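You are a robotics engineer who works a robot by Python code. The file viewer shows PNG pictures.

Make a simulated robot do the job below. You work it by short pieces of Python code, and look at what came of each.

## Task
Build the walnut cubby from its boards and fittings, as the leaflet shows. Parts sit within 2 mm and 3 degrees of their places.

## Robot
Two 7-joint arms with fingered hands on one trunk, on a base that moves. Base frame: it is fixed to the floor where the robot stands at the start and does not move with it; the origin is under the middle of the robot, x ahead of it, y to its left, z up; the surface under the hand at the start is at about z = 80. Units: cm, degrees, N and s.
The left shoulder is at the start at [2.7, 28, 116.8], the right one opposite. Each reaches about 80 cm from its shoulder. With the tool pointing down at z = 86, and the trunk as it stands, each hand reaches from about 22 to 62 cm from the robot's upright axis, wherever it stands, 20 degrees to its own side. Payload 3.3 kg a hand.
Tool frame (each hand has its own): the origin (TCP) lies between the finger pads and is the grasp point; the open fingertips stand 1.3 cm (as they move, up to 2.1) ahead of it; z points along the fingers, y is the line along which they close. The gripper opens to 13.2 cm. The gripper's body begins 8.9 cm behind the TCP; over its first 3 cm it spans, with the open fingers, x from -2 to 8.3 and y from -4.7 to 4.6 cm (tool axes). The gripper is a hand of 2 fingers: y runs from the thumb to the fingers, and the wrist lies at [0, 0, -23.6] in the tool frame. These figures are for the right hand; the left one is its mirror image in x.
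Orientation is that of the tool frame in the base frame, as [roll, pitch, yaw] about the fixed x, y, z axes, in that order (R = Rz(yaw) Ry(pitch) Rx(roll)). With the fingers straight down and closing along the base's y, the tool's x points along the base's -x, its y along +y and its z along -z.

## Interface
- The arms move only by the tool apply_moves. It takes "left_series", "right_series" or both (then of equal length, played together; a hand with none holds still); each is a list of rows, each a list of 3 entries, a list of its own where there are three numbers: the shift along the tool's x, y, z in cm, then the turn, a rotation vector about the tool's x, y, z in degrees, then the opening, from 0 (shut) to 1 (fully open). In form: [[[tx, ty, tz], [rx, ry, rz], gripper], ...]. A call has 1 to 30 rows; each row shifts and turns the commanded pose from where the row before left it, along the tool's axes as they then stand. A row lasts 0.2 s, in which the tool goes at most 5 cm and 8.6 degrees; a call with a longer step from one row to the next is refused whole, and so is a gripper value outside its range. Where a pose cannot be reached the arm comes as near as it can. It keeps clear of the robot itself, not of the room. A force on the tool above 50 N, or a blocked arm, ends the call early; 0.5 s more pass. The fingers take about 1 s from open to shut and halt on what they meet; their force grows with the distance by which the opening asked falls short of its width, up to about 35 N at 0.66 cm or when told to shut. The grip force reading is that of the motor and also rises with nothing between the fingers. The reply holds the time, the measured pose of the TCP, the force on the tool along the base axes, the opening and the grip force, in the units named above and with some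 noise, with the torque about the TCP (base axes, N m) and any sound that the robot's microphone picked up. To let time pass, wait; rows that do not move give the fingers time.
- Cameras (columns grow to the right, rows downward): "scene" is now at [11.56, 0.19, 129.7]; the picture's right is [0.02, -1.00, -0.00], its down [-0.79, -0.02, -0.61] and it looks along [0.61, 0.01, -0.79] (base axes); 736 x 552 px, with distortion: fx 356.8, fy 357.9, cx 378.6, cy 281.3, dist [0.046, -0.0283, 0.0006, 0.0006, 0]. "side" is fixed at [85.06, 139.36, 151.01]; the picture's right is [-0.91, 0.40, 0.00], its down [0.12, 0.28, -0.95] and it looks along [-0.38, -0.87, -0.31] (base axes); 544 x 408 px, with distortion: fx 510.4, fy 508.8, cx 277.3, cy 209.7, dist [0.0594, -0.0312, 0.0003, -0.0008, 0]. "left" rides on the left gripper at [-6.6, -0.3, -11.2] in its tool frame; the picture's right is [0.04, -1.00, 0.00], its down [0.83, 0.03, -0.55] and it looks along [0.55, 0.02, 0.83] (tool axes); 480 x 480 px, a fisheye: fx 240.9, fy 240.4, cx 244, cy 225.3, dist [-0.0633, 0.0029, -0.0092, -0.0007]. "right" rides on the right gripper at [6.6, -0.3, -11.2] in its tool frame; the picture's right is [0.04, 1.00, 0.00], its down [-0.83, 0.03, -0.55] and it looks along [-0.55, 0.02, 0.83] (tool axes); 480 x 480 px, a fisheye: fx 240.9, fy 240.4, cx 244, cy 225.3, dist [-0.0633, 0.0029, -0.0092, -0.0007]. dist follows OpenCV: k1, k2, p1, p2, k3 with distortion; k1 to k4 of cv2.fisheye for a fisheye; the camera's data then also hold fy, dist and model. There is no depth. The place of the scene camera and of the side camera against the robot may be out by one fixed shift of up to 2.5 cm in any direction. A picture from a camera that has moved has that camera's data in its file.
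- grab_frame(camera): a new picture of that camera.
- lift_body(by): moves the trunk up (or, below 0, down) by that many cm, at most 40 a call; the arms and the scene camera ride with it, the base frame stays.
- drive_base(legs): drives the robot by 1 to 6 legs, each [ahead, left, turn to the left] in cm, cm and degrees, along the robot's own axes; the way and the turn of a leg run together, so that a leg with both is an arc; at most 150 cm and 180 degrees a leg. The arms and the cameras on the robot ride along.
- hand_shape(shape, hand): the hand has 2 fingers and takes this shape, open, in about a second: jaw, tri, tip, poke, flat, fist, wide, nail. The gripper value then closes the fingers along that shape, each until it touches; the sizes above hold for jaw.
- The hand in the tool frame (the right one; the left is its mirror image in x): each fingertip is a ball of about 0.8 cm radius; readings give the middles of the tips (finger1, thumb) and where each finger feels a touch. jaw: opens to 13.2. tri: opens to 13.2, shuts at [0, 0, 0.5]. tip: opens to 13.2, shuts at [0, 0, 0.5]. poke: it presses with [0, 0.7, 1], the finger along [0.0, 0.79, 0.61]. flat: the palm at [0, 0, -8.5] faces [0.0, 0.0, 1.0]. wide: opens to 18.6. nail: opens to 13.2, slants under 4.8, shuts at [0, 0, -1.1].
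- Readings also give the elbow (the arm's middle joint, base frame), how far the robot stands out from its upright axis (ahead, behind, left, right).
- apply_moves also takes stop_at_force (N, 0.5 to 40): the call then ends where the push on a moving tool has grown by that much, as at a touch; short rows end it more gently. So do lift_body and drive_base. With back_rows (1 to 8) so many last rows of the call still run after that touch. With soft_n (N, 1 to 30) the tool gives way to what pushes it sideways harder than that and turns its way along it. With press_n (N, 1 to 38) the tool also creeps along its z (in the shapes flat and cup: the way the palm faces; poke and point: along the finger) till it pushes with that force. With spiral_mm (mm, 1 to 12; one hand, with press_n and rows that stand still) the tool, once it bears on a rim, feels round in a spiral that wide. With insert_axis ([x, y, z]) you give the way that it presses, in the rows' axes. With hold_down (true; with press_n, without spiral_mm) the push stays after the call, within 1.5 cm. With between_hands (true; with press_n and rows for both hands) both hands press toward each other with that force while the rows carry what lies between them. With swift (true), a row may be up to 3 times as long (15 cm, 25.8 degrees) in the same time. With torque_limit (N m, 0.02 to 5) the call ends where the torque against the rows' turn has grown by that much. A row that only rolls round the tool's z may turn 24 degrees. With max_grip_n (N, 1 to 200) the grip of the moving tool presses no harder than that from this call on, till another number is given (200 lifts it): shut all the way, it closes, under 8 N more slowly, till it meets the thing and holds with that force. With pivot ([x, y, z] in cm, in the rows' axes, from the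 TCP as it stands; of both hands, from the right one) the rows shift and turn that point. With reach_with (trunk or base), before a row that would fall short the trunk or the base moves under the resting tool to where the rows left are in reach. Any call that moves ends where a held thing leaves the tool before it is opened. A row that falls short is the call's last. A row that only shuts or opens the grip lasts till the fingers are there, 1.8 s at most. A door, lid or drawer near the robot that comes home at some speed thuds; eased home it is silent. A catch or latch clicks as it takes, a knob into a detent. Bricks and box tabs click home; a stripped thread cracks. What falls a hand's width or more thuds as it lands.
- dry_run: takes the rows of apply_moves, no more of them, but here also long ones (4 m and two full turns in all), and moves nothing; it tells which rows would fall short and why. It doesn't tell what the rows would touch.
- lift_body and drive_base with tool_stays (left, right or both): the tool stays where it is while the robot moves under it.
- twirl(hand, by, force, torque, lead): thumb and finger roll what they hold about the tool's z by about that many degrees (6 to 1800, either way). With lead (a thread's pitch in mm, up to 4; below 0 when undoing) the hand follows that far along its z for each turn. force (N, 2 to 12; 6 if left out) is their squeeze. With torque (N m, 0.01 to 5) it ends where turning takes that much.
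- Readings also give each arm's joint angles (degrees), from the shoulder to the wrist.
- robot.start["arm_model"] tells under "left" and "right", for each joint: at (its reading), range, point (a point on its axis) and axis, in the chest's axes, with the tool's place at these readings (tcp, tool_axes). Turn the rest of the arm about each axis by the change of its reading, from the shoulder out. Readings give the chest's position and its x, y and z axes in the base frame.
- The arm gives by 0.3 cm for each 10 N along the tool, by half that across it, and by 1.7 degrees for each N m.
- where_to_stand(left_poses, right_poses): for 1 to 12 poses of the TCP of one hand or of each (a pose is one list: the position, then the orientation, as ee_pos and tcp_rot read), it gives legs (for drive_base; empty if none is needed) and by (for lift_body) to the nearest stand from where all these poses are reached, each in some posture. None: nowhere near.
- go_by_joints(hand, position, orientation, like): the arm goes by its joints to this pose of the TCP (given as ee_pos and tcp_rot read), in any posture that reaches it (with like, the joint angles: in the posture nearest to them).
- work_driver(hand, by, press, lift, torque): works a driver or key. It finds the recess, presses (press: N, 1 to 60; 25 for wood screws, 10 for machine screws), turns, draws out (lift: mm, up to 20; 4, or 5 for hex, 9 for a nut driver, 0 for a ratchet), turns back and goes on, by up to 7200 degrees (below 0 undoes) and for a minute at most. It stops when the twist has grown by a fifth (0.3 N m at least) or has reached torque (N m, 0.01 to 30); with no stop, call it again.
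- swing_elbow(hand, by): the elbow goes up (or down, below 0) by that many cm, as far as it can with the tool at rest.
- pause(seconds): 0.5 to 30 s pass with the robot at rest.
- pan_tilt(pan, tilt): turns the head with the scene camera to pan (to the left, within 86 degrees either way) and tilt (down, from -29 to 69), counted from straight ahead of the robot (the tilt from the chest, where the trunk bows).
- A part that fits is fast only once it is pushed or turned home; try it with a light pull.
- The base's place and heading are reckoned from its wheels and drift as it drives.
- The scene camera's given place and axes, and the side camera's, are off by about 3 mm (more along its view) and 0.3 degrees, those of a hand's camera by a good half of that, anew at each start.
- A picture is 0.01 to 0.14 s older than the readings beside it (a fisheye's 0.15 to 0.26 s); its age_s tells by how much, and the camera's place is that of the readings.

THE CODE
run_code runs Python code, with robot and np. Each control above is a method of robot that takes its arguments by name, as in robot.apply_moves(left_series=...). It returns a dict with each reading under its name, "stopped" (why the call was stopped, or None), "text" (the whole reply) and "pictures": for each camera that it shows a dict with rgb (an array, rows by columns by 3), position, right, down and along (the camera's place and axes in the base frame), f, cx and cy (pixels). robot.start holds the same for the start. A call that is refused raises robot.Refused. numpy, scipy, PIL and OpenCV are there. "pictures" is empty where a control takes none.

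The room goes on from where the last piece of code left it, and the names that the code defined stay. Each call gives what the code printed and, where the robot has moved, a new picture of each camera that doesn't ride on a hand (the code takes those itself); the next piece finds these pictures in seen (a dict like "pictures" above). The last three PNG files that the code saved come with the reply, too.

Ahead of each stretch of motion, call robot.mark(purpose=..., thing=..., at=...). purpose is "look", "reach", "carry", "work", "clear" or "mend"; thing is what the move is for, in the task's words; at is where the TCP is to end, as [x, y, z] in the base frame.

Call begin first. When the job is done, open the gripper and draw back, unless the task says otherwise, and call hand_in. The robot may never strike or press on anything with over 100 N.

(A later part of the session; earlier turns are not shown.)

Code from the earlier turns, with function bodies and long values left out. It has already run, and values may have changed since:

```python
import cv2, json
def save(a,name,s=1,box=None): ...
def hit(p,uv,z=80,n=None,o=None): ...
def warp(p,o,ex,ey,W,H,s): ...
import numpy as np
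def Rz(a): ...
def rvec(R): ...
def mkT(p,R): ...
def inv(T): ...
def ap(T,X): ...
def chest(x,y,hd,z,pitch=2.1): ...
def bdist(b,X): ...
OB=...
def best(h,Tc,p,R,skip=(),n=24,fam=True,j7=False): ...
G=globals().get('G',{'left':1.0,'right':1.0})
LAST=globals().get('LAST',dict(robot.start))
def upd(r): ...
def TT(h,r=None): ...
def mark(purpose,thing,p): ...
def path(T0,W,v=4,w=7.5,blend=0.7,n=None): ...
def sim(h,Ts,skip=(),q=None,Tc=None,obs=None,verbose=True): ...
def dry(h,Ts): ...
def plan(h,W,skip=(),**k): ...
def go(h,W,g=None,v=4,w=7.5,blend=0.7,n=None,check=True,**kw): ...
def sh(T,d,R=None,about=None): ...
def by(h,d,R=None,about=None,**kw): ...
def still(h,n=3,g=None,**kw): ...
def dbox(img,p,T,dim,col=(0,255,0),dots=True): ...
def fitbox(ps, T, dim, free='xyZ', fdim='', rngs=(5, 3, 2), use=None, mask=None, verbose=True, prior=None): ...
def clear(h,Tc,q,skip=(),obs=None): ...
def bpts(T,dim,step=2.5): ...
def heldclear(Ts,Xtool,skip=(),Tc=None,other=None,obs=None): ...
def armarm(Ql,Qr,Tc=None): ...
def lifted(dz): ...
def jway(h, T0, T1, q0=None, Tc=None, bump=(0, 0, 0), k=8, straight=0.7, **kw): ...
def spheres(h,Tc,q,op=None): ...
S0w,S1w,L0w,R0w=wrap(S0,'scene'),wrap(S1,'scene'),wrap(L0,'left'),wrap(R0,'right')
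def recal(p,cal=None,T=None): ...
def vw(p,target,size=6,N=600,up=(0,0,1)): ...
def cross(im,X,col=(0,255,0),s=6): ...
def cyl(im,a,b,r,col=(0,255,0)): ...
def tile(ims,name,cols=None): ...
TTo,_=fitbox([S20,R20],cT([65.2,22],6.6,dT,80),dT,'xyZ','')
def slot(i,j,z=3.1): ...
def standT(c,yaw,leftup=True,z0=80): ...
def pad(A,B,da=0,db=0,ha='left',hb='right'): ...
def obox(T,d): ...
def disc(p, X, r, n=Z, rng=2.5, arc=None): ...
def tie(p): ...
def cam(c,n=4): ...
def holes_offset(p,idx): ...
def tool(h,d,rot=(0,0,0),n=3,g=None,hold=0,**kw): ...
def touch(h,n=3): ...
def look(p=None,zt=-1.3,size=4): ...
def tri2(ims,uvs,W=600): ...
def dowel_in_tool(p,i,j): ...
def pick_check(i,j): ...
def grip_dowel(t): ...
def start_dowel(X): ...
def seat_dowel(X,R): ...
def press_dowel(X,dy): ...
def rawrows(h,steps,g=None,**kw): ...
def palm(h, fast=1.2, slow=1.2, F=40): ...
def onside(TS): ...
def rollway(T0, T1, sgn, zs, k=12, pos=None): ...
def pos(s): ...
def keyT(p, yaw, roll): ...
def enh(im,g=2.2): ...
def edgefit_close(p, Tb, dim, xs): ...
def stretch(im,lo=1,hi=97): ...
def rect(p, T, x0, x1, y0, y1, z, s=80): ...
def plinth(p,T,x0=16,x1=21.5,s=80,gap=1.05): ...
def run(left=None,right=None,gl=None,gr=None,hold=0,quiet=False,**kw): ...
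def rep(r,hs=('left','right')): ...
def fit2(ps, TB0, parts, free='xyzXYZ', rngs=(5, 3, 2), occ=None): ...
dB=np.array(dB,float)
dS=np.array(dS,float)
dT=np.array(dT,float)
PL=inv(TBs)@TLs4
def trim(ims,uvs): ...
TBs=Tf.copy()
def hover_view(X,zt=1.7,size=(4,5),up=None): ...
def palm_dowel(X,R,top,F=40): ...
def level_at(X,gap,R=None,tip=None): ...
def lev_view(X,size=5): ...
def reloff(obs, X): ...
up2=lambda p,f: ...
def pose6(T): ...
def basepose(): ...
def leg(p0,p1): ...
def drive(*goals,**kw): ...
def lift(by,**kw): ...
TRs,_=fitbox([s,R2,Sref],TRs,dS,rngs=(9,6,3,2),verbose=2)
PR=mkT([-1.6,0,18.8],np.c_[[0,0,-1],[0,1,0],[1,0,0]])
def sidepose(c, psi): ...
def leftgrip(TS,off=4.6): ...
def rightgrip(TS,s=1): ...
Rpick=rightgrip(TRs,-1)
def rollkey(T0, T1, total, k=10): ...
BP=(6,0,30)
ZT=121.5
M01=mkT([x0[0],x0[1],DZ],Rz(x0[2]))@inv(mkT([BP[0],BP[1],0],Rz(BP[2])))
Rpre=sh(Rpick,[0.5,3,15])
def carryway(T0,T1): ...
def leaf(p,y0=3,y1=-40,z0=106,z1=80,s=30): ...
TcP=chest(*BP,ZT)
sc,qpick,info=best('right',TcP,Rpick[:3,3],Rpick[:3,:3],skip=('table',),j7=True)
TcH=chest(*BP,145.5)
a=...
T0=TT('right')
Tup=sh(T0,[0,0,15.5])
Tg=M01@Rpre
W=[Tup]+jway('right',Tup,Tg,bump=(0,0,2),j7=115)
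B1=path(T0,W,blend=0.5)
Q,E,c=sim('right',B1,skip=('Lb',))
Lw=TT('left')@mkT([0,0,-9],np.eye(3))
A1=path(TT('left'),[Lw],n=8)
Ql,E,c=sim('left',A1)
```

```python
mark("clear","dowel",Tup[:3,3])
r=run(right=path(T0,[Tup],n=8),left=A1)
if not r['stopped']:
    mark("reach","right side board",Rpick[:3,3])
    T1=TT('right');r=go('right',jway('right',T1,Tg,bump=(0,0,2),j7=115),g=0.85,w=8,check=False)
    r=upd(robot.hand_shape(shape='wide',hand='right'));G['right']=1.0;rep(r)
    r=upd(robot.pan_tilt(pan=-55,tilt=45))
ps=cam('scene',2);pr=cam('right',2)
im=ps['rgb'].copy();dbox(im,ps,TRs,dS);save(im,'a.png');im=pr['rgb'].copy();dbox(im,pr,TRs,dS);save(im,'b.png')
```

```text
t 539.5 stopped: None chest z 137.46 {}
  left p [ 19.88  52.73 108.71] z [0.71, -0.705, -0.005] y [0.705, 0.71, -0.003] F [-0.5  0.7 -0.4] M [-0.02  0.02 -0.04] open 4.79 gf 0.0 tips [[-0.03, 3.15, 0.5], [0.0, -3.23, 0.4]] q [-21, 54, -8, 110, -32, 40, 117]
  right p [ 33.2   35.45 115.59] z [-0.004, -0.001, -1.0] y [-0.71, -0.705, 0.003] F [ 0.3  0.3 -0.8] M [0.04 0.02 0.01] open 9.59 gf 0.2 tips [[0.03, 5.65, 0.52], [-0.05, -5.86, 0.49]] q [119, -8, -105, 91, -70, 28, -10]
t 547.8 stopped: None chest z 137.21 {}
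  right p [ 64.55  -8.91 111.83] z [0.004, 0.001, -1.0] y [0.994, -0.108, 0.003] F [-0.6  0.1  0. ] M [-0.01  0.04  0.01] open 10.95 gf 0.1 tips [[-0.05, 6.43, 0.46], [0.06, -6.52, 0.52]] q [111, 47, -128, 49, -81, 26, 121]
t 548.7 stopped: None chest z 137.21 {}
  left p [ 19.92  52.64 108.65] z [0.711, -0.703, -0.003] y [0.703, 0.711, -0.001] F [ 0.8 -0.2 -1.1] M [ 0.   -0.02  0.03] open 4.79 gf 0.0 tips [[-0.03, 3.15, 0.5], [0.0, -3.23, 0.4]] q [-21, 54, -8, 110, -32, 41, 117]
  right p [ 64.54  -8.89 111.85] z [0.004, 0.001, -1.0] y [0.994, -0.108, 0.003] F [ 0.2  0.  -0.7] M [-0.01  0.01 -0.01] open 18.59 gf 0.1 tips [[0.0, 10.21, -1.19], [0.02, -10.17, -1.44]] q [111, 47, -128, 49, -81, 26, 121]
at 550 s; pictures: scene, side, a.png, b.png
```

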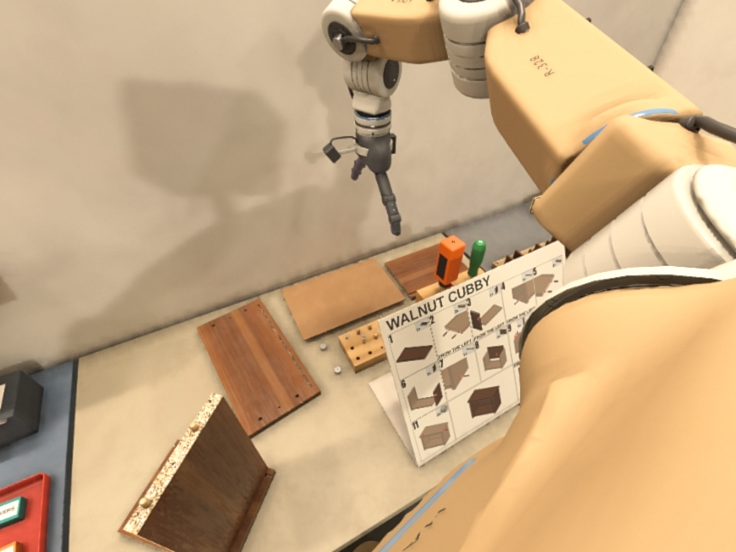

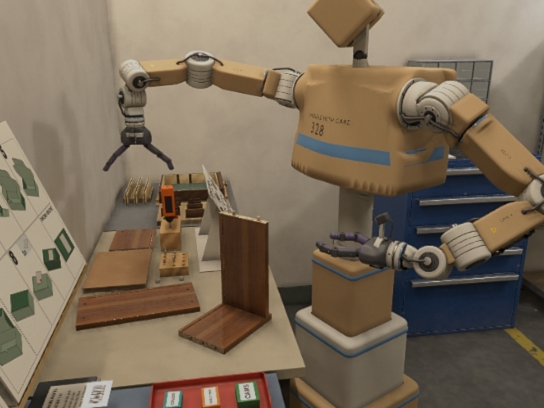

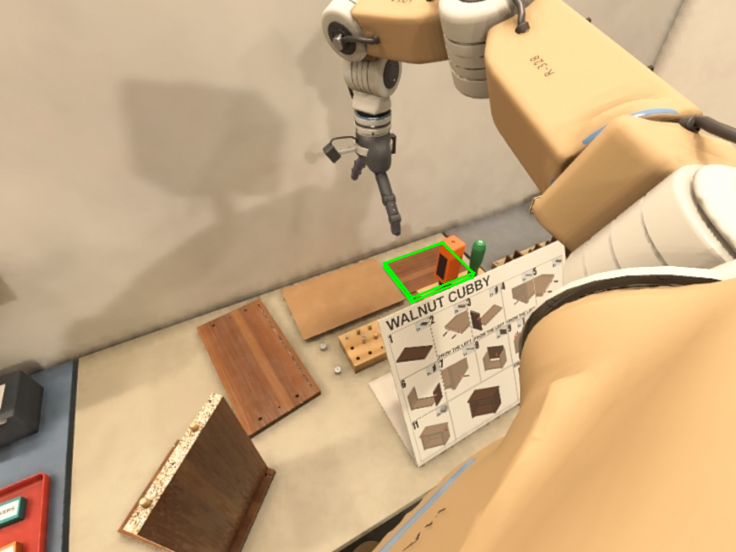

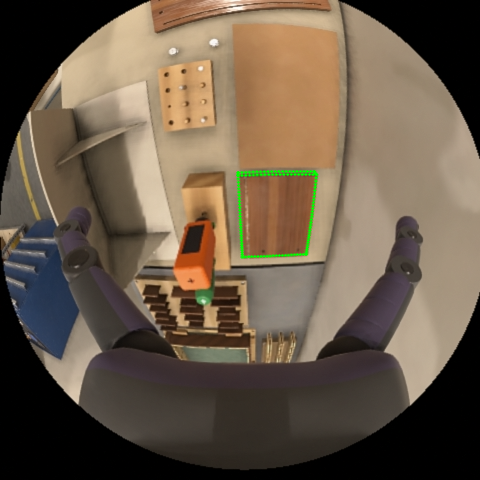

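```python
SA=cam('scene',5);RA=cam('right',5);DA=cam('side',5);LA=cam('left',5)
Tt1,_=fitbox([SA],TTo,dT,free='xyZ')
Tt2,_=fitbox([RA],TRs,dS,free='xyZ')
PARTS_L=[(np.eye(4),dB),(PL,dS)]
Tb1=fit2([SA,LA],TBs,PARTS_L,free='xyZ')
Tb2=fit2([SA],TBs,PARTS_L,free='xyZ')
a=warp(RA,[45,20,80.3],[0,-1,0],[1,0,0],65,42,16);save(a,'a.png')
im=LA['rgb'].copy();dbox(im,LA,TBs,dB);dbox(im,LA,TBs@PL,dS);save(cv2.resize(im,None,fx=2,fy=2),'b.png')
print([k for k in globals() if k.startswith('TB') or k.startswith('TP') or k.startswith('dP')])
```

```text
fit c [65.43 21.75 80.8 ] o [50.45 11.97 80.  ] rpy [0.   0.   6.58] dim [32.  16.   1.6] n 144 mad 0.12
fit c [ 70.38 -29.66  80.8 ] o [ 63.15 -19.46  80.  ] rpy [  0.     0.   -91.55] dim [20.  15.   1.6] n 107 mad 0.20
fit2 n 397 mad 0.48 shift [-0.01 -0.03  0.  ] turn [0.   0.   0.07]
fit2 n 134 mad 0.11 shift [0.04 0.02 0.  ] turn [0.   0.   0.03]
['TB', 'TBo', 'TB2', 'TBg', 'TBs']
at 550 s; pictures: a.png, b.png
```

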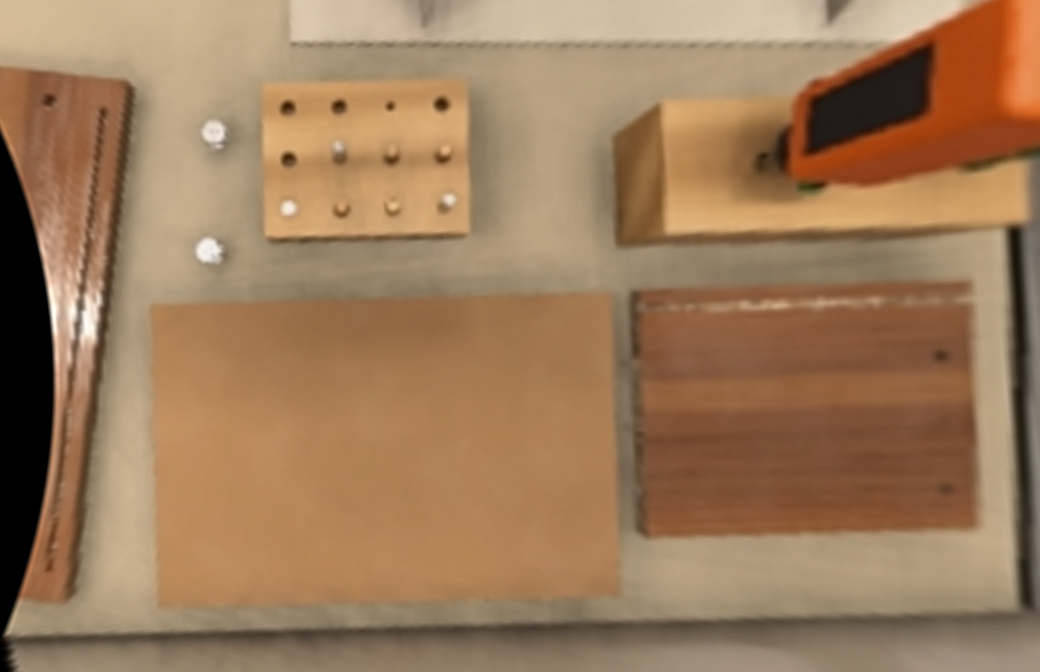

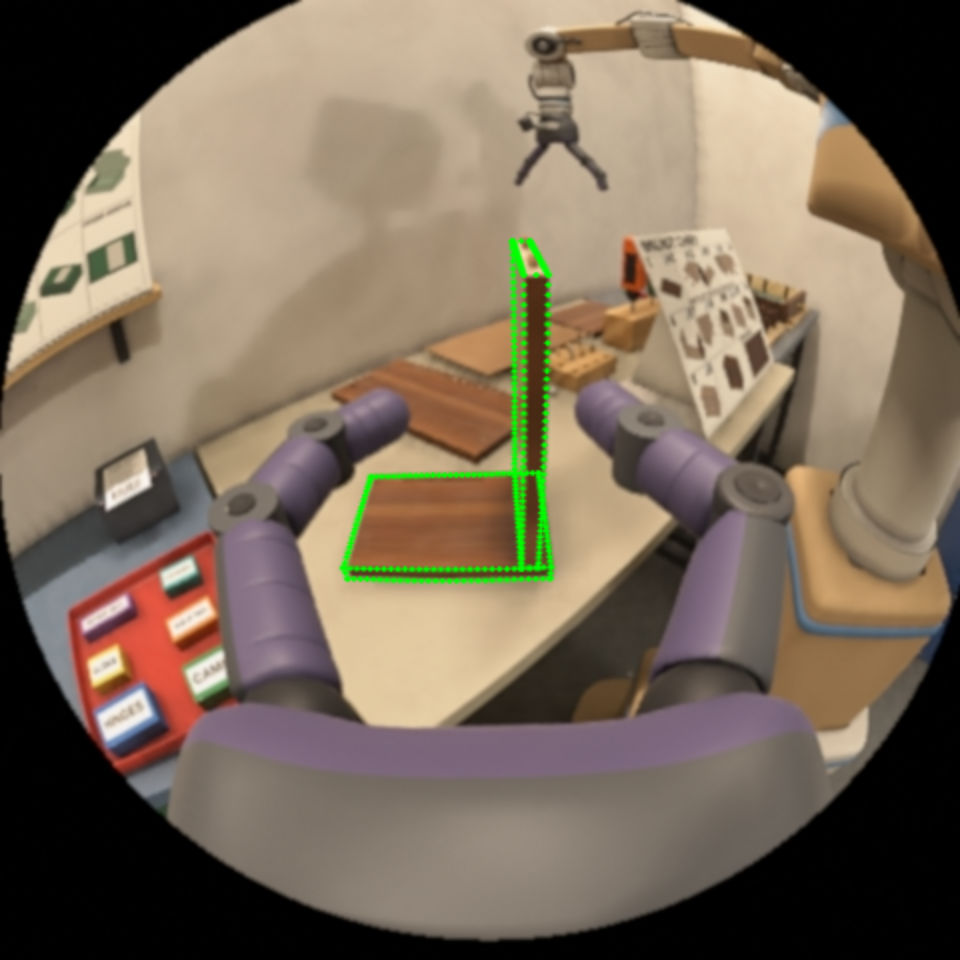

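```python
print(LAST['stands out'])
mark("reach","right side board",Rpick[:3,3])
r=drive(BP);rep(r)
SB=cam('scene',5);RB=cam('right',5)
Tt3,_=fitbox([SB],Tt1,dT,free='xyZ')
Tt4,_=fitbox([RB],Tt2,dS,free='xyZ')
im=RB['rgb'].copy();dbox(im,RB,Tt4,dS);save(cv2.resize(im,None,fx=2,fy=2),'b.png')
```

```text
[53.0, 29.5, 58.7, 61.3]
base [ 6.04  0.36 29.7 ] None None
t 552.3 stopped: None chest z 137.34 {}
  left p [ 21.06  31.49 108.71] z [0.766, -0.643, -0.005] y [0.643, 0.766, -0.001] F [1.1 0.2 0.1] M [-0.02 -0.02 -0.02] open 4.79 gf 0.1 tips [[-0.03, 3.15, 0.5], [0.0, -3.23, 0.4]] q [-21, 54, -8, 110, -32, 41, 117]
  right p [ 70.64 -26.14 111.69] z [0.003, -0.0, -1.0] y [1.0, -0.028, 0.003] F [ 0.1 -0.9  0.2] M [-0.01 -0.01  0.02] open 18.46 gf 0.0 tips [[0.0, 10.21, -1.19], [0.01, -10.1, -1.48]] q [111, 47, -128, 49, -81, 26, 121]
fit c [65.43 21.81 80.8 ] o [50.45 12.03 80.  ] rpy [0.   0.   6.58] dim [32.  16.   1.6] n 147 mad 0.12
fit c [ 70.4  -29.73  80.8 ] o [ 63.21 -19.5   80.  ] rpy [  0.     0.   -91.76] dim [20.  15.   1.6] n 104 mad 0.12
at 552 s; pictures: scene, side, b.png
```

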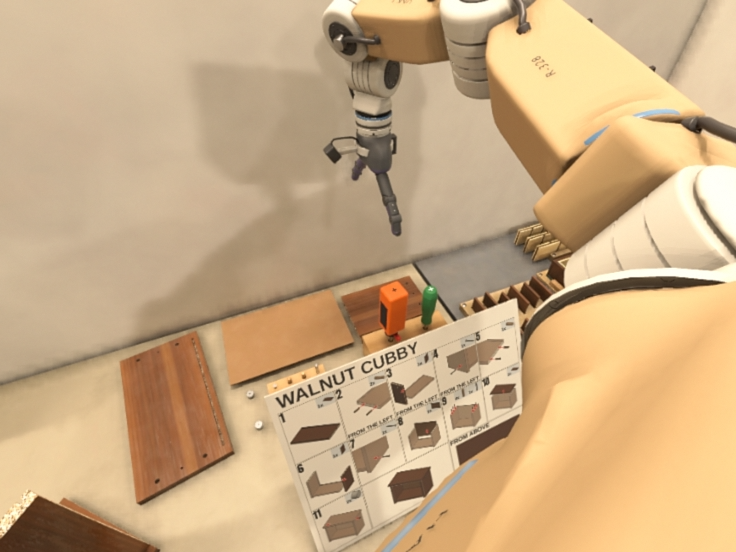

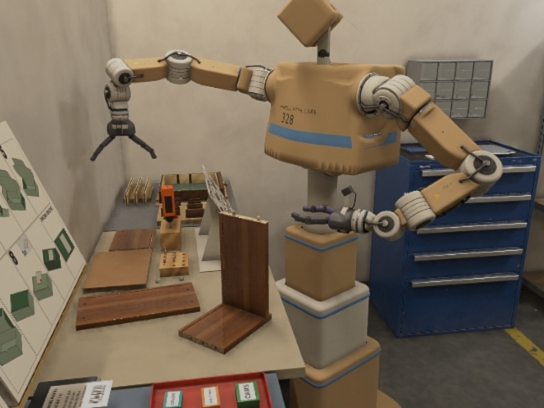

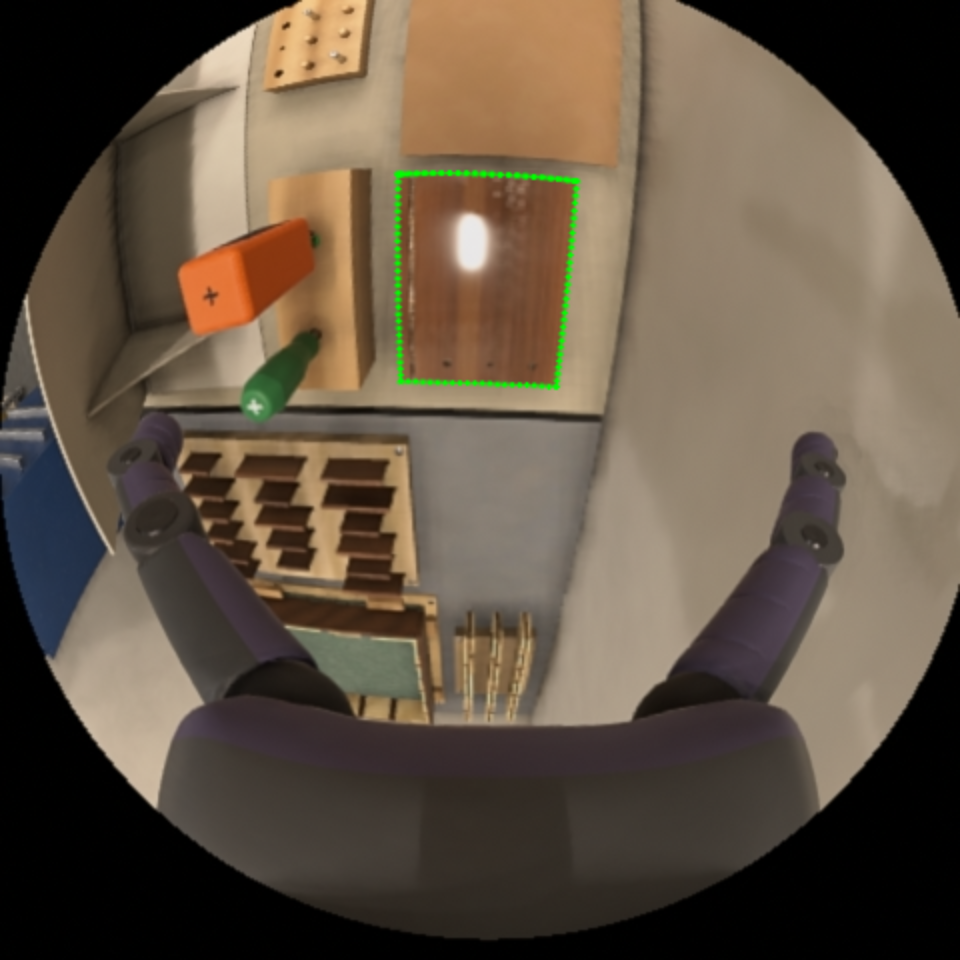

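```python
for uv,z in [((371,172),80),((374,358),80),((349,170),88),((357,388),88),((640,200),80),((615,350),80)]:
    print(uv,hit(RB,(uv[0]/2,uv[1]/2),z).round(2))
TRs=Tt4.copy();Rpick=rightgrip(TRs,-1);print(Rpick[:3,3])
Th=sh(Rpick,[0,0,15.85+5]);Ts=plan('right',[sh(Th,[0,0,4]),Th],skip=('drv','green'))
Q,_,_=sim('right',Ts,verbose=False)
S_,rad=spheres('right',lifted(-15.85),Q[-1]);print({k:round(float((bdist(OB[k],S_)-rad).min()),1) for k in ('drv','green','holder','leaf','wall')})
sim('right',[Rpick],q=Q[-1],Tc=lifted(-15.85),skip=('table',));
```

```text
(371, 172) [ 60.55 -19.16  80.  ]
(374, 358) [ 59.83 -37.73  80.  ]
(349, 170) [ 60.74 -18.86  88.  ]
(357, 388) [ 60.07 -37.02  88.  ]
(640, 200) [ 84.57 -21.18  80.  ]
(615, 350) [ 83.59 -36.57  80.  ]
[ 70.4  -29.73  80.82]
sim right n 5 err 0.0@2 clear 6.9 wall@0 margin 4 j5@0 qend [  95.   49. -128.   45.  -67.   26.  121.]
  dry: every row is in reach
{'drv': 5.3, 'green': 4.8, 'holder': 3.6, 'leaf': 9.4, 'wall': 7.1}
sim right n 1 err 0.0@0 clear 3.2 holder@0 margin 19 j3@0 qend [  86.   46. -128.   39.  -59.   29.  123.]
at 552 s; pictures: scene, side
```

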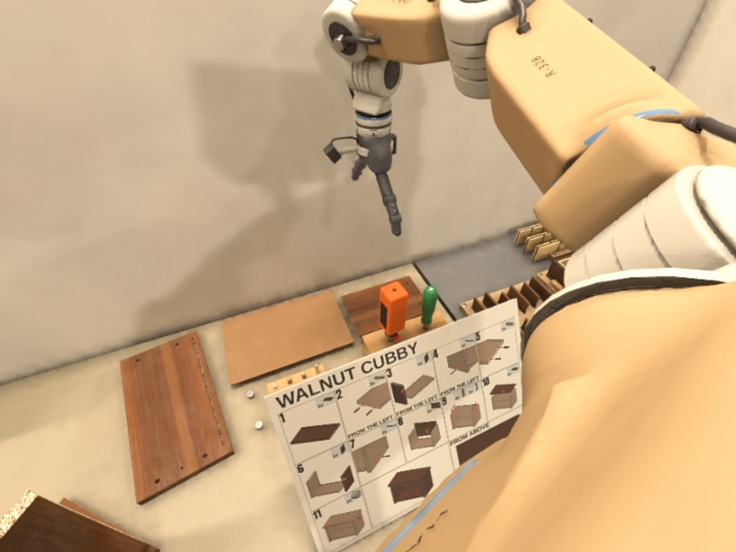

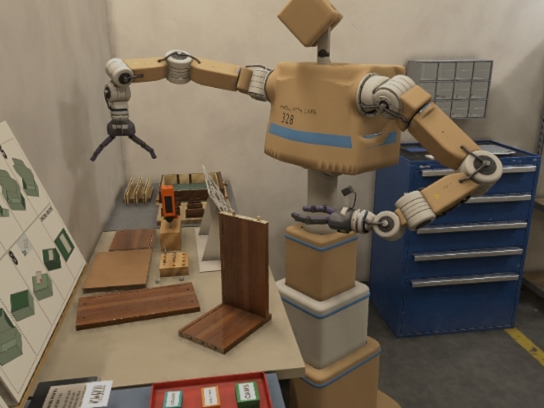

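```python
Th=sh(Rpick,[0,0,15.85+9])
r=go('right',Th,g=0.86,n=5,check=False)
r=lift(-15.85);rep(r)
RB=cam('right',5);SB=cam('scene',5)
Tt4,_=fitbox([RB],Tt4,dS,free='xyZ')
im=RB['rgb'].copy();dbox(im,RB,Tt4,dS);save(cv2.resize(im,None,fx=2,fy=2),'b.png')
```

```text
t 553.9 stopped: None chest z 137.16 {}
  right p [ 70.29 -29.62 105.69] z [0.003, -0.0, -1.0] y [1.0, -0.028, 0.003] F [ 0.6  0.9 -1. ] M [-0.    0.02 -0.03] open 15.95 gf 0.1 tips [[0.01, 8.85, -0.37], [-0.03, -8.82, -0.38]] q [103, 52, -127, 50, -74, 23, 120]
chest [7.19, -1.07, 121.36] None
t 556.4 stopped: None chest z 121.36 {}
  left p [20.99 31.72 92.92] z [0.768, -0.64, -0.007] y [0.64, 0.768, -0.002] F [ 0.  -1.1  0.6] M [-0.01  0.01  0.  ] open 4.79 gf 0.0 tips [[-0.03, 3.15, 0.5], [0.0, -3.23, 0.4]] q [-22, 49, -1, 110, -41, 39, 114]
  right p [ 70.34 -29.62  89.83] z [-0.002, -0.002, -1.0] y [1.0, -0.028, -0.002] F [-0.4  0.1  0.4] M [-0.02 -0.04 -0.06] open 15.95 gf 0.0 tips [[0.01, 8.85, -0.37], [-0.03, -8.82, -0.38]] q [96, 53, -106, 43, -84, 11, 111]
fit c [ 70.16 -29.48  80.8 ] o [ 62.96 -19.26  80.  ] rpy [  0.     0.   -91.71] dim [20.  15.   1.6] n 107 mad 0.20
at 556 s; pictures: scene, side, b.png
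```

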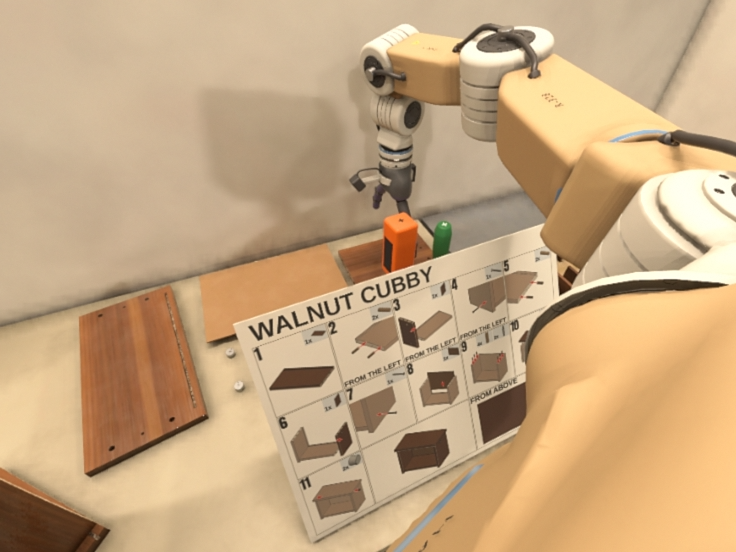

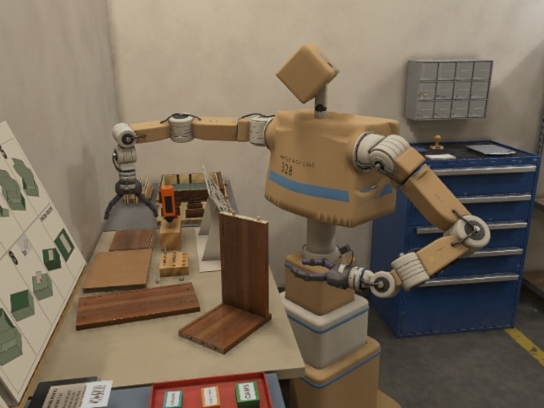

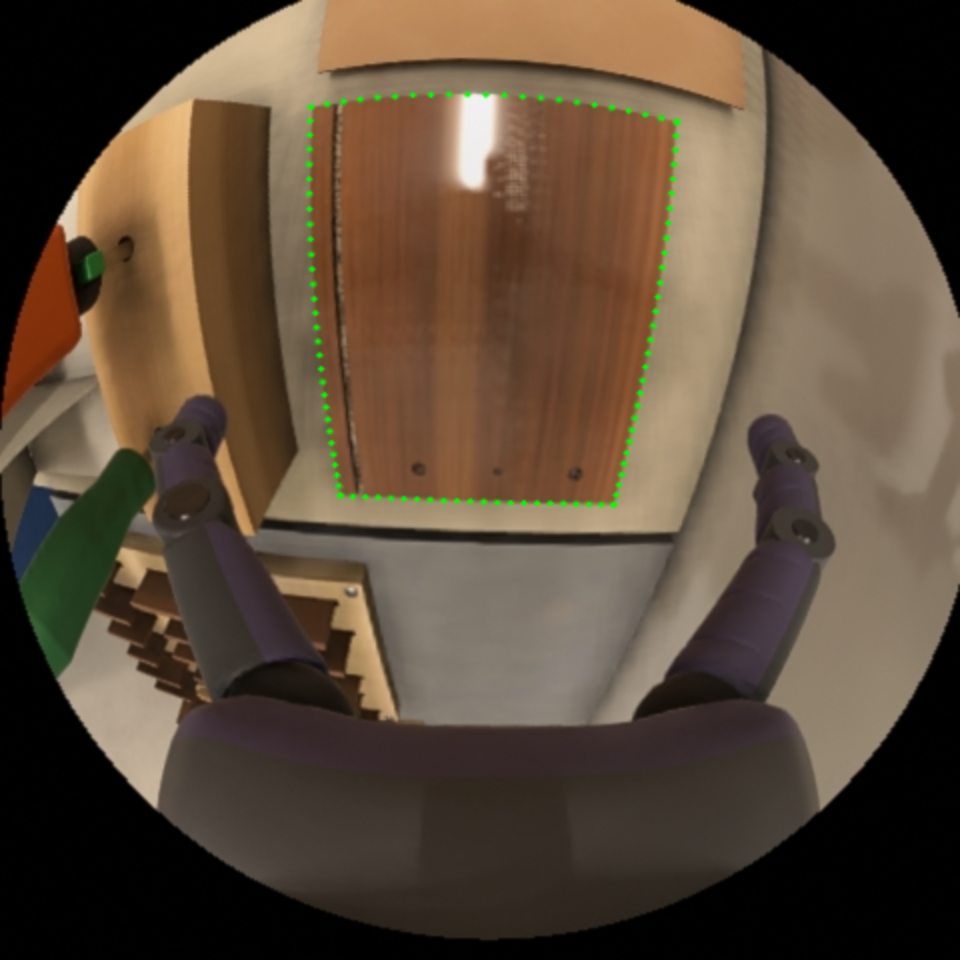

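```python
for uv,z in [((270,108),80),((297,448),80),((194,100),88),((254,534),88)]:
    print(uv,hit(RB,(uv[0]/2,uv[1]/2),z).round(2))
TRs=Tt4.copy();Rpick=rightgrip(TRs,-1);print(Rpick[:3,3])
Tgoal=sh(Rpick,[0.05,0,0])
r=go('right',[sh(Tgoal,[0,0,7]),Tgoal],g=0.86,v=1.2,blend=0.2,stop_at_force=5,check=False)
RB=cam('right',5)
Tt5,_=fitbox([RB],TRs,dS,free='xyzZ')
print('centre in tool',ap(inv(TT('right')),ap(Tt5,[10,7.5,0.8])))
im=RB['rgb'].copy();dbox(im,RB,Tt5,dS);save(cv2.resize(im,None,fx=2,fy=2),'b.png')
```

```text
(270, 108) [ 60.31 -18.56  80.  ]
(297, 448) [ 59.68 -37.27  80.  ]
(194, 100) [ 61.14 -18.88  88.  ]
(254, 534) [ 60.44 -36.3   88.  ]
[ 70.16 -29.48  80.82]
t 560.7 stopped: None chest z 121.32 {}
  right p [ 70.17 -29.45  80.73] z [-0.004, -0.002, -1.0] y [1.0, -0.028, -0.003] F [-0.3 -0.4  0.3] M [-0.02 -0.    0.01] open 15.95 gf 0.0 tips [[0.01, 8.85, -0.37], [-0.03, -8.82, -0.38]] q [83, 49, -111, 38, -68, 18, 115]
fit c [ 70.12 -29.45  80.72] o [ 62.91 -19.24  79.92] rpy [  0.     0.   -91.63] dim [20.  15.   1.6] n 106 mad 0.18
centre in tool [-0.   -0.05  0.01]
at 561 s; pictures: scene, side, b.png
```

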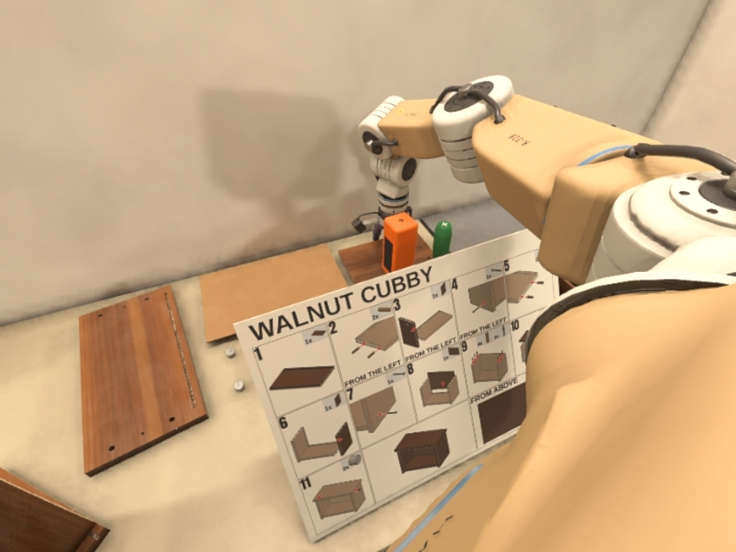

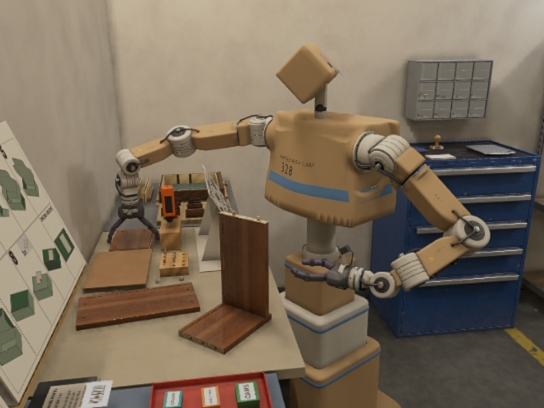

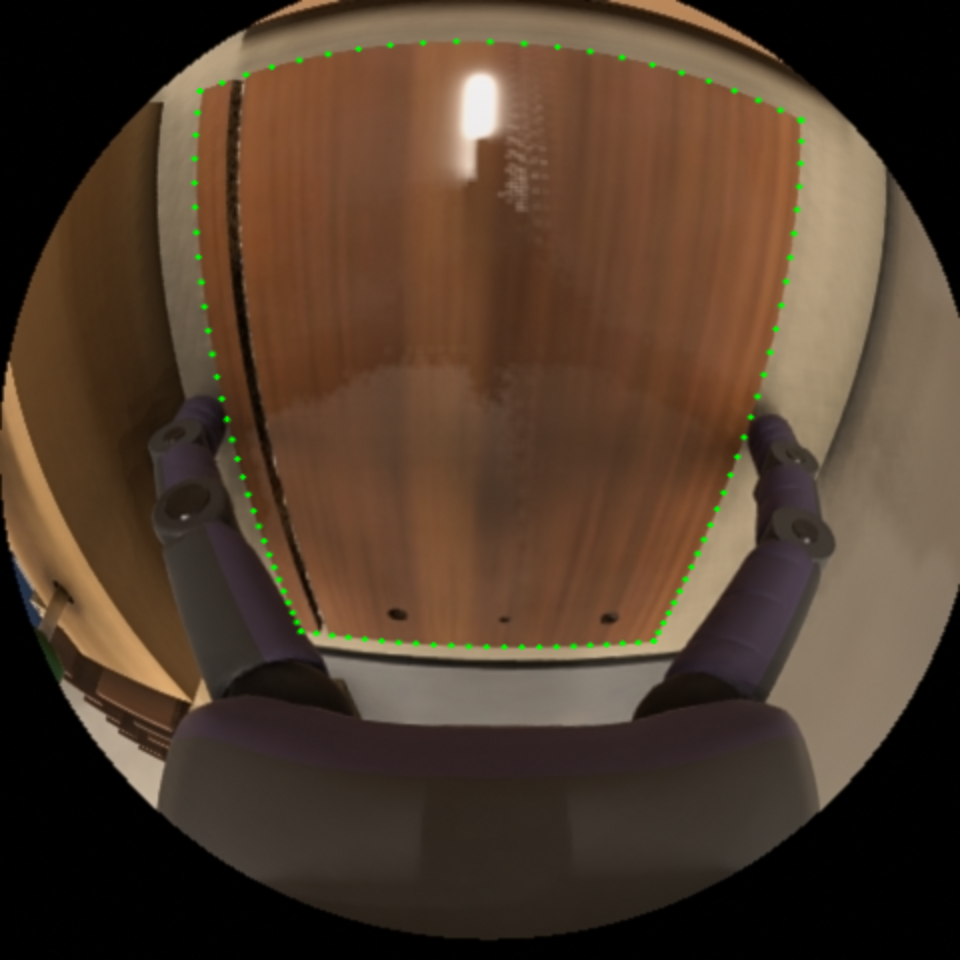

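```python
RSclose=(RB,Tt5.copy())
r=still('right',1,g=0,max_grip_n=200);
mark("carry","right side board",ap(TBs@PR,[10,7.5,0.8]))
r=by('right',[0,0,2.5],n=4,check=False)
RB=cam('right',5)
Tt6,_=fitbox([RB],sh(Tt5,[0,0,2.5]),dS,free='xyzXYZ')
HS=inv(TT('right'))@Tt6;print('centre in tool',ap(HS,[10,7.5,0.8]))
im=RB['rgb'].copy();dbox(im,RB,Tt6,dS);save(cv2.resize(im,None,fx=2,fy=2),'b.png')
a=rect(RSclose[0],Tt5,-1,21,-1,16,1.6,50);save(a,'a.png')
```

```text
t 562.0 stopped: None chest z 121.32 {'left_mean force': [-0.1, -0.18, -0.06], 'right_mean force': [0.45, 0.03, 1.69], 'right_touch': [[0.02, 7.48, -0.64], [0.0, -7.45, -0.53]]}
  right p [ 70.14 -29.38  80.87] z [-0.007, 0.002, -1.0] y [1.0, -0.028, -0.007] F [ 1.  -0.3  4.5] M [0.04 0.25 0.  ] open 14.33 gf 35.2 tips [[0.05, 7.96, 0.04], [0.0, -8.05, 0.04]] q [84, 49, -112, 38, -68, 18, 114]
t 563.2 stopped: None chest z 121.34 {'right_touch': [[0.05, 7.51, -0.6], [-0.05, -7.48, -0.36]]}
  right p [ 70.16 -29.56  83.16] z [0.004, 0.003, -1.0] y [0.999, -0.037, 0.003] F [ 0.5 -0.8 -3.1] M [-0.   -0.03 -0.02] open 14.13 gf 34.5 tips [[0.05, 7.96, 0.04], [0.02, -8.04, 0.07]] q [87, 52, -109, 43, -72, 15, 116]
fit c [ 70.07 -29.57  83.06] o [ 62.92 -19.31  82.26] rpy [  1.15   0.87 -91.9 ] dim [20.  15.   1.6] n 105 mad 0.28
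centre in tool [-0.02 -0.1   0.1 ]
at 563 s; pictures: scene, side, b.png, a.png
```

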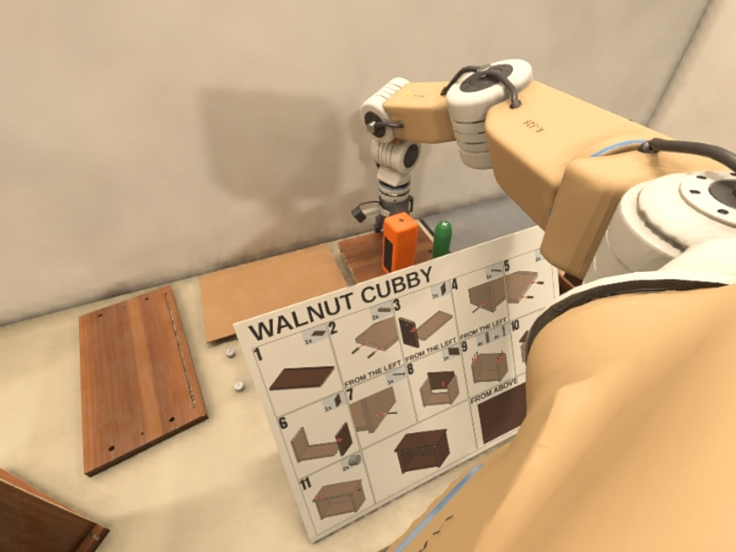

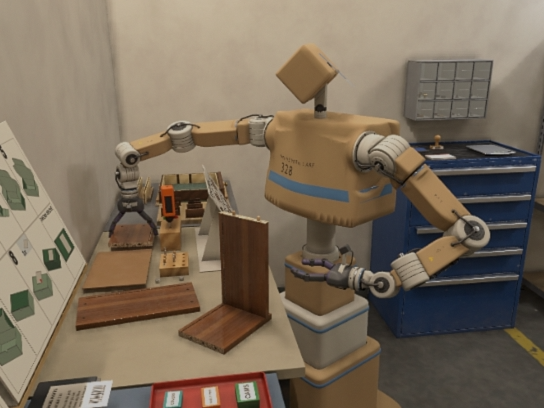

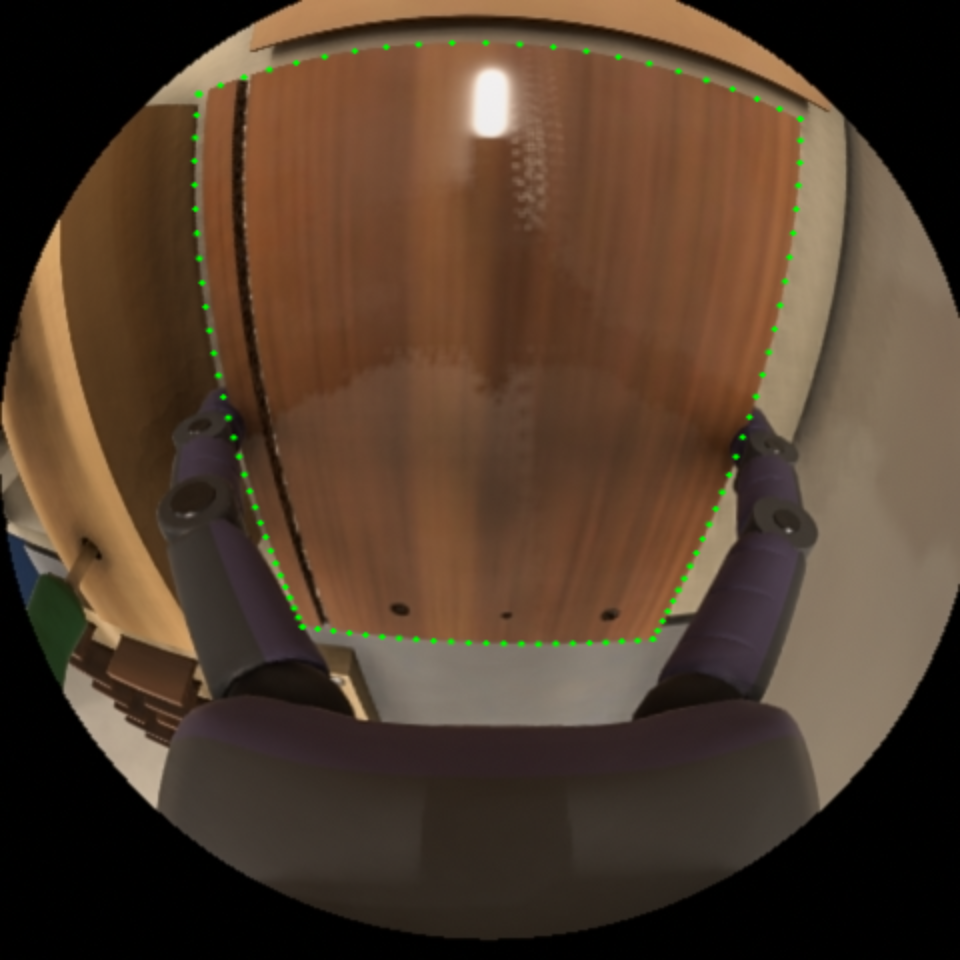

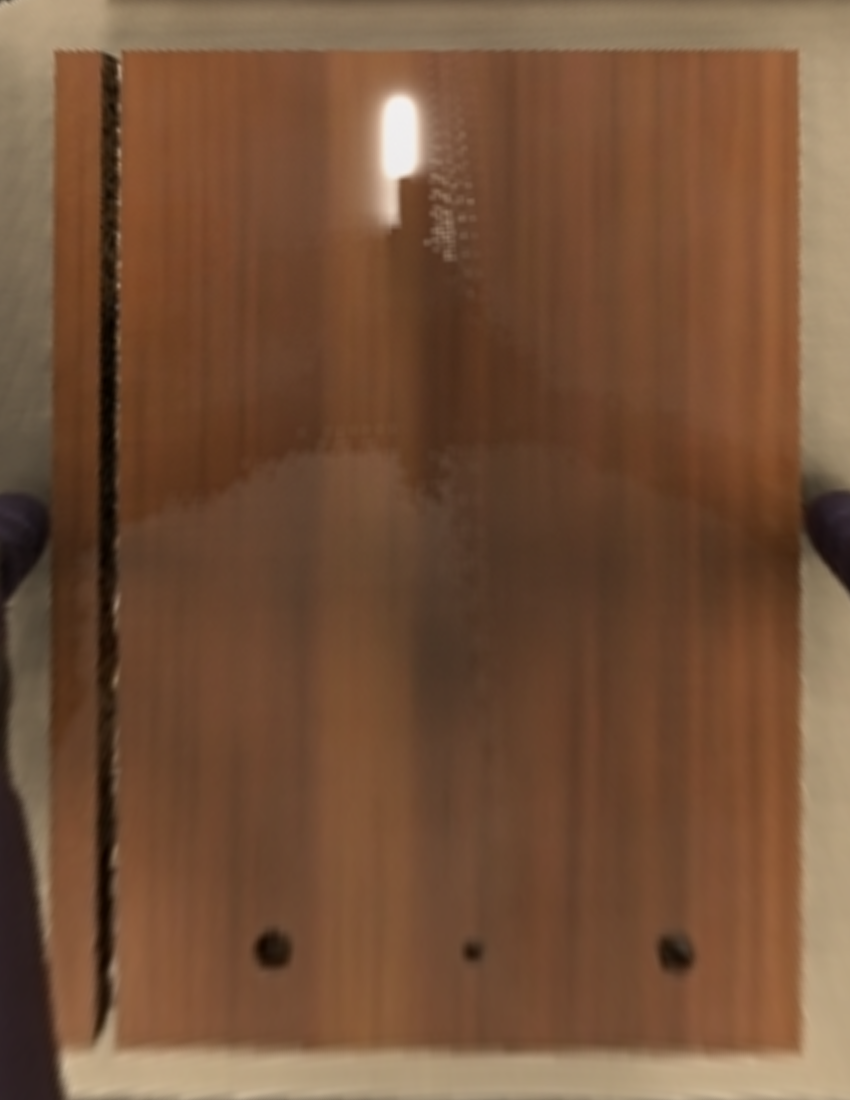

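```python
dz=146-LAST['chest position'][2];TcH=lifted(dz);bp=basepose()
c=np.array([bp[0],bp[1],119.5])+Rz(bp[2])@[48,-14,0];TSh=sidepose(c,bp[2]-50);print(c)
Lg=leftgrip(TSh);Lpre=Lg@mkT([0,0,-12.5],np.eye(3));Rh=rightgrip(TSh,-1)
T0=sh(TT('right'),[0,0,dz]);ang=(np.degrees(np.arctan2(Rh[1,0],Rh[0,0])-np.arctan2(T0[1,0],T0[0,0])))%360;print(ang)
def rway(T0):
    W=[]
    for p,f in (((69.5,-24,113),0.02),((67,-13,117),0.25),((62,-1,119),0.65),(Rh[:3,3],1)): W.append(mkT(p,Rz(ang*f)@T0[:3,:3]))
    W[-1]=Rh;return W
L0_=sh(TT('left'),[0,0,dz])
def lway(L0_):
    W=rollkey(L0_,Lpre,-270,k=12)
    for i,T in enumerate(W): T[2,3]+=5*np.sin(np.pi*(i+1)/12)
    return W
for tot in (-270,270):
    print(tot,rvec((L0_[:3,:3]@Rz(tot))@Lpre[:3,:3].T).round())
A2=path(L0_,lway(L0_),w=8.2);B2=path(T0,rway(T0),n=len(A2))
Ql,_,_=sim('left',A2,Tc=TcH);Qr,_,_=sim('right',B2,Tc=TcH);print(Ql.round()[::5]);armarm(Ql,Qr,TcH)
heldclear(B2,bpts(HS,dS),Tc=TcH,other={'left':Ql})
print([T[:3,3].round(1).tolist() for T in A2[::6]])
```

```text
[ 54.66  12.01 119.5 ]
161.8
-270 [156. -90.  -1.]
270 [  0.   0. -20.]
sim left n 57 err 66.4@32 clear -4.9 self@56 margin 1 j2@7 qend [  1. -22.  10.  97. -60. -20. 171.]
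sim right n 57 err 0.0@0 clear 7.8 wall@0 margin 1 j5@15 qend [ 108.   -0. -120.   59.  -73.   29.   20.]
[[-21.  49.  -1. 109. -42.  39. 117.]
 [-17.  42.   1. 110. -48.  36. 156.]
 [ -4.   6.  35.  93. -83.  18. 171.]
 [ 28.  30. -44.  44. -83.  79. 171.]
 [ 27.  37. -24.  43. -83.  64. 171.]
 [ 14.  42.  -4.  49. -83.  53. 171.]
 [ 32.  48. -24.  43. -83.  62. 171.]
 [ -6.  10.  -3. 112. -48.   7.  33.]
 [ -5.   2.  -2. 110. -51.   0.  69.]
 [ -4.  -5.   1. 107. -53.  -6. 103.]
 [ -2. -13.   4. 103. -56. -12. 137.]
 [  0. -20.   8.  98. -58. -19. 170.]]
arm-arm 8.0@56
held {'wall': (6.0, 15)}
[[21.3, 31.6, 117.7], [23.9, 30.3, 119.5], [26.6, 29.1, 121.1], [29.3, 27.9, 122.5], [32.0, 26.6, 123.3], [34.7, 25.4, 123.5], [37.4, 24.1, 123.2], [40.1, 22.9, 122.4], [42.8, 21.6, 121.2], [45.5, 20.4, 119.8]]
at 563 s; pictures: none, as the robot has not moved
```

```python
def lway(L0_):
    W=rollkey(L0_,Lpre,270,k=12)
    for i,T in enumerate(W): T[2,3]+=5*np.sin(np.pi*(i+1)/12)
    return W
A2=path(L0_,lway(L0_),w=8.4);B2=path(T0,rway(T0),n=len(A2))
Ql,_,cl=sim('left',A2,Tc=TcH);Qr,_,_=sim('right',B2,Tc=TcH);print(Ql.round()[::5],cl.round(1));armarm(Ql,Qr,TcH)
heldclear(B2,bpts(HS,dS),Tc=TcH,other={'left':Ql})
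print([T[:3,3].round(1).tolist() for T in A2[::6]])
Q2,_,_=sim('left',path(Lpre,[Lg]),q=Ql[-1],Tc=TcH);armarm(Q2,np.repeat(Qr[-1:],len(Q2),0),TcH)
```

```text
sim left n 34 err 0.0@0 clear 5.5 self@33 margin 17 j7@33 qend [  17.   21.  -51.  102.   -1.   -6. -155.]
sim right n 34 err 0.0@33 clear 7.8 wall@0 margin 1 j5@9 qend [ 108.   -0. -120.   59.  -73.   29.   20.]
[[ -21.   49.   -2.  110.  -41.   39.  111.]
 [ -17.   48.   -6.  117.  -33.   28.   78.]
 [ -10.   45.  -13.  122.  -28.   17.   41.]
 [  -3.   41.  -21.  123.  -25.    7.    0.]
 [   3.   35.  -29.  121.  -21.   -1.  -44.]
 [   9.   29.  -37.  115.  -15.   -5.  -90.]
 [  14.   23.  -46.  107.   -6.   -6. -135.]] [ 8.9  9.1  9.4  9.9 10.   9.2  8.5  7.9  7.5  7.2  7.1  7.1  7.4  7.8  8.3  9.1  9.5  9.3  9.1  8.9  8.8  8.7  8.6  7.9  7.3  6.9  6.8  6.9  6.8  6.5  6.2
  5.9  5.6  5.5]
arm-arm 8.0@33
held {'wall': (6.0, 9)}
[[21.4, 31.5, 117.7], [25.9, 29.4, 120.7], [30.5, 27.3, 122.9], [35.1, 25.2, 123.5], [39.7, 23.0, 122.6], [44.3, 20.9, 120.5]]
sim left n 5 err 0.0@3 clear 4.5 self@4 margin 16 j7@4 qend [  32.   -0.  -52.   71.   -2.    0. -156.]
arm-arm 2.4@4
at 563 s; pictures: none, as the robot has not moved
```

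```python
mark("carry","right side board",Rh[:3,3])
r=lift(dz);rep(r)
RB=cam('right',2);Tt6,_=fitbox([RB],TT('right')@HS,dS,free='xyzXYZ');print('centre in tool',ap(inv(TT('right'))@Tt6,[10,7.5,0.8]))
if not r['stopped'] and abs(Tt6[2,2]-1)<0.004:
    A2=path(TT('left'),lway(TT('left')),w=8.4);B2=path(TT('right'),rway(TT('right')),n=len(A2))
    r=run(left=A2,right=B2,gl=0.4)
    r=upd(robot.pan_tilt(pan=-15,tilt=50))
RB=cam('right',4);LB=cam('left',4);SB=cam('scene',4)
Tt6,_=fitbox([RB],TT('right')@HS,dS,free='xyzXYZ');HS=inv(TT('right'))@Tt6;print('centre in tool',ap(HS,[10,7.5,0.8]))
ims=[]
for p in (RB,LB):
    im=p['rgb'].copy();dbox(im,p,Tt6,dS);ims.append(cv2.resize(im,None,fx=1.6,fy=1.6))
tile(ims,'b.png')
```

```text
chest [7.02, -1.14, 146.22] None
t 566.6 stopped: None chest z 146.22 {'right_touch': [[0.08, 7.38, -0.59], [-0.01, -7.62, -0.5]]}
  left p [ 21.21  31.67 117.41] z [0.767, -0.641, -0.005] y [0.641, 0.767, -0.001] F [-0.2 -0.4 -0.6] M [ 0.02 -0.03  0.03] open 4.79 gf 0.0 tips [[-0.03, 3.15, 0.5], [0.0, -3.23, 0.4]] q [-21, 46, 1, 108, -48, 38, 111]
  right p [ 70.44 -29.44 107.78] z [0.002, 0.005, -1.0] y [0.999, -0.035, 0.002] F [ 1.2  0.8 -3.1] M [-0.    0.01  0.  ] open 14.21 gf 34.4 tips [[0.05, 7.96, 0.04], [0.02, -8.04, 0.07]] q [76, 46, -74, 19, -82, -8, 93]
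fit c [ 70.43 -29.39 107.56] o [ 63.33 -19.11 106.67] rpy [  1.1    0.31 -92.15] dim [20.  15.   1.6] n 106 mad 0.11
centre in tool [ 0.04 -0.01  0.22]
t 569.0 stopped: stopped in row 10 (right hand): the held thing left the tool; the commanded pose is now the measured one chest z 145.7 {'heard': 'thud'}
  left p [ 26.97  28.82 121.29] z [0.819, -0.574, -0.009] y [0.254, 0.348, 0.903] F [-0.9  0.3 -0.1] M [0.01 0.03 0.01] open 5.3 gf 0.0 tips [[0.04, 3.49, 0.48], [0.05, -3.5, 0.43]] q [-16, 43, -5, 121, -36, 21, 60]
  right p [ 67.34 -15.98 116.17] z [0.002, 0.003, -1.0] y [0.879, 0.477, 0.003] F [-0.5 -0.4 -0.7] M [ 0.03 -0.01  0.02] open 4.5 gf 0.0 tips [[0.04, 0.9, 0.45], [-0.05, -5.32, 0.49]] q [103, 44, -116, 66, -78, 15, 113]
fit c [ 66.59 -15.46 115.  ] o [ 54.97 -10.86 114.17] rpy [ -5.89  -4.59 -58.72] dim [20.  15.   1.6] n 37 mad 0.34
centre in tool [ 0.78 -0.45  1.14]
at 571 s; pictures: scene, side, b.png
```

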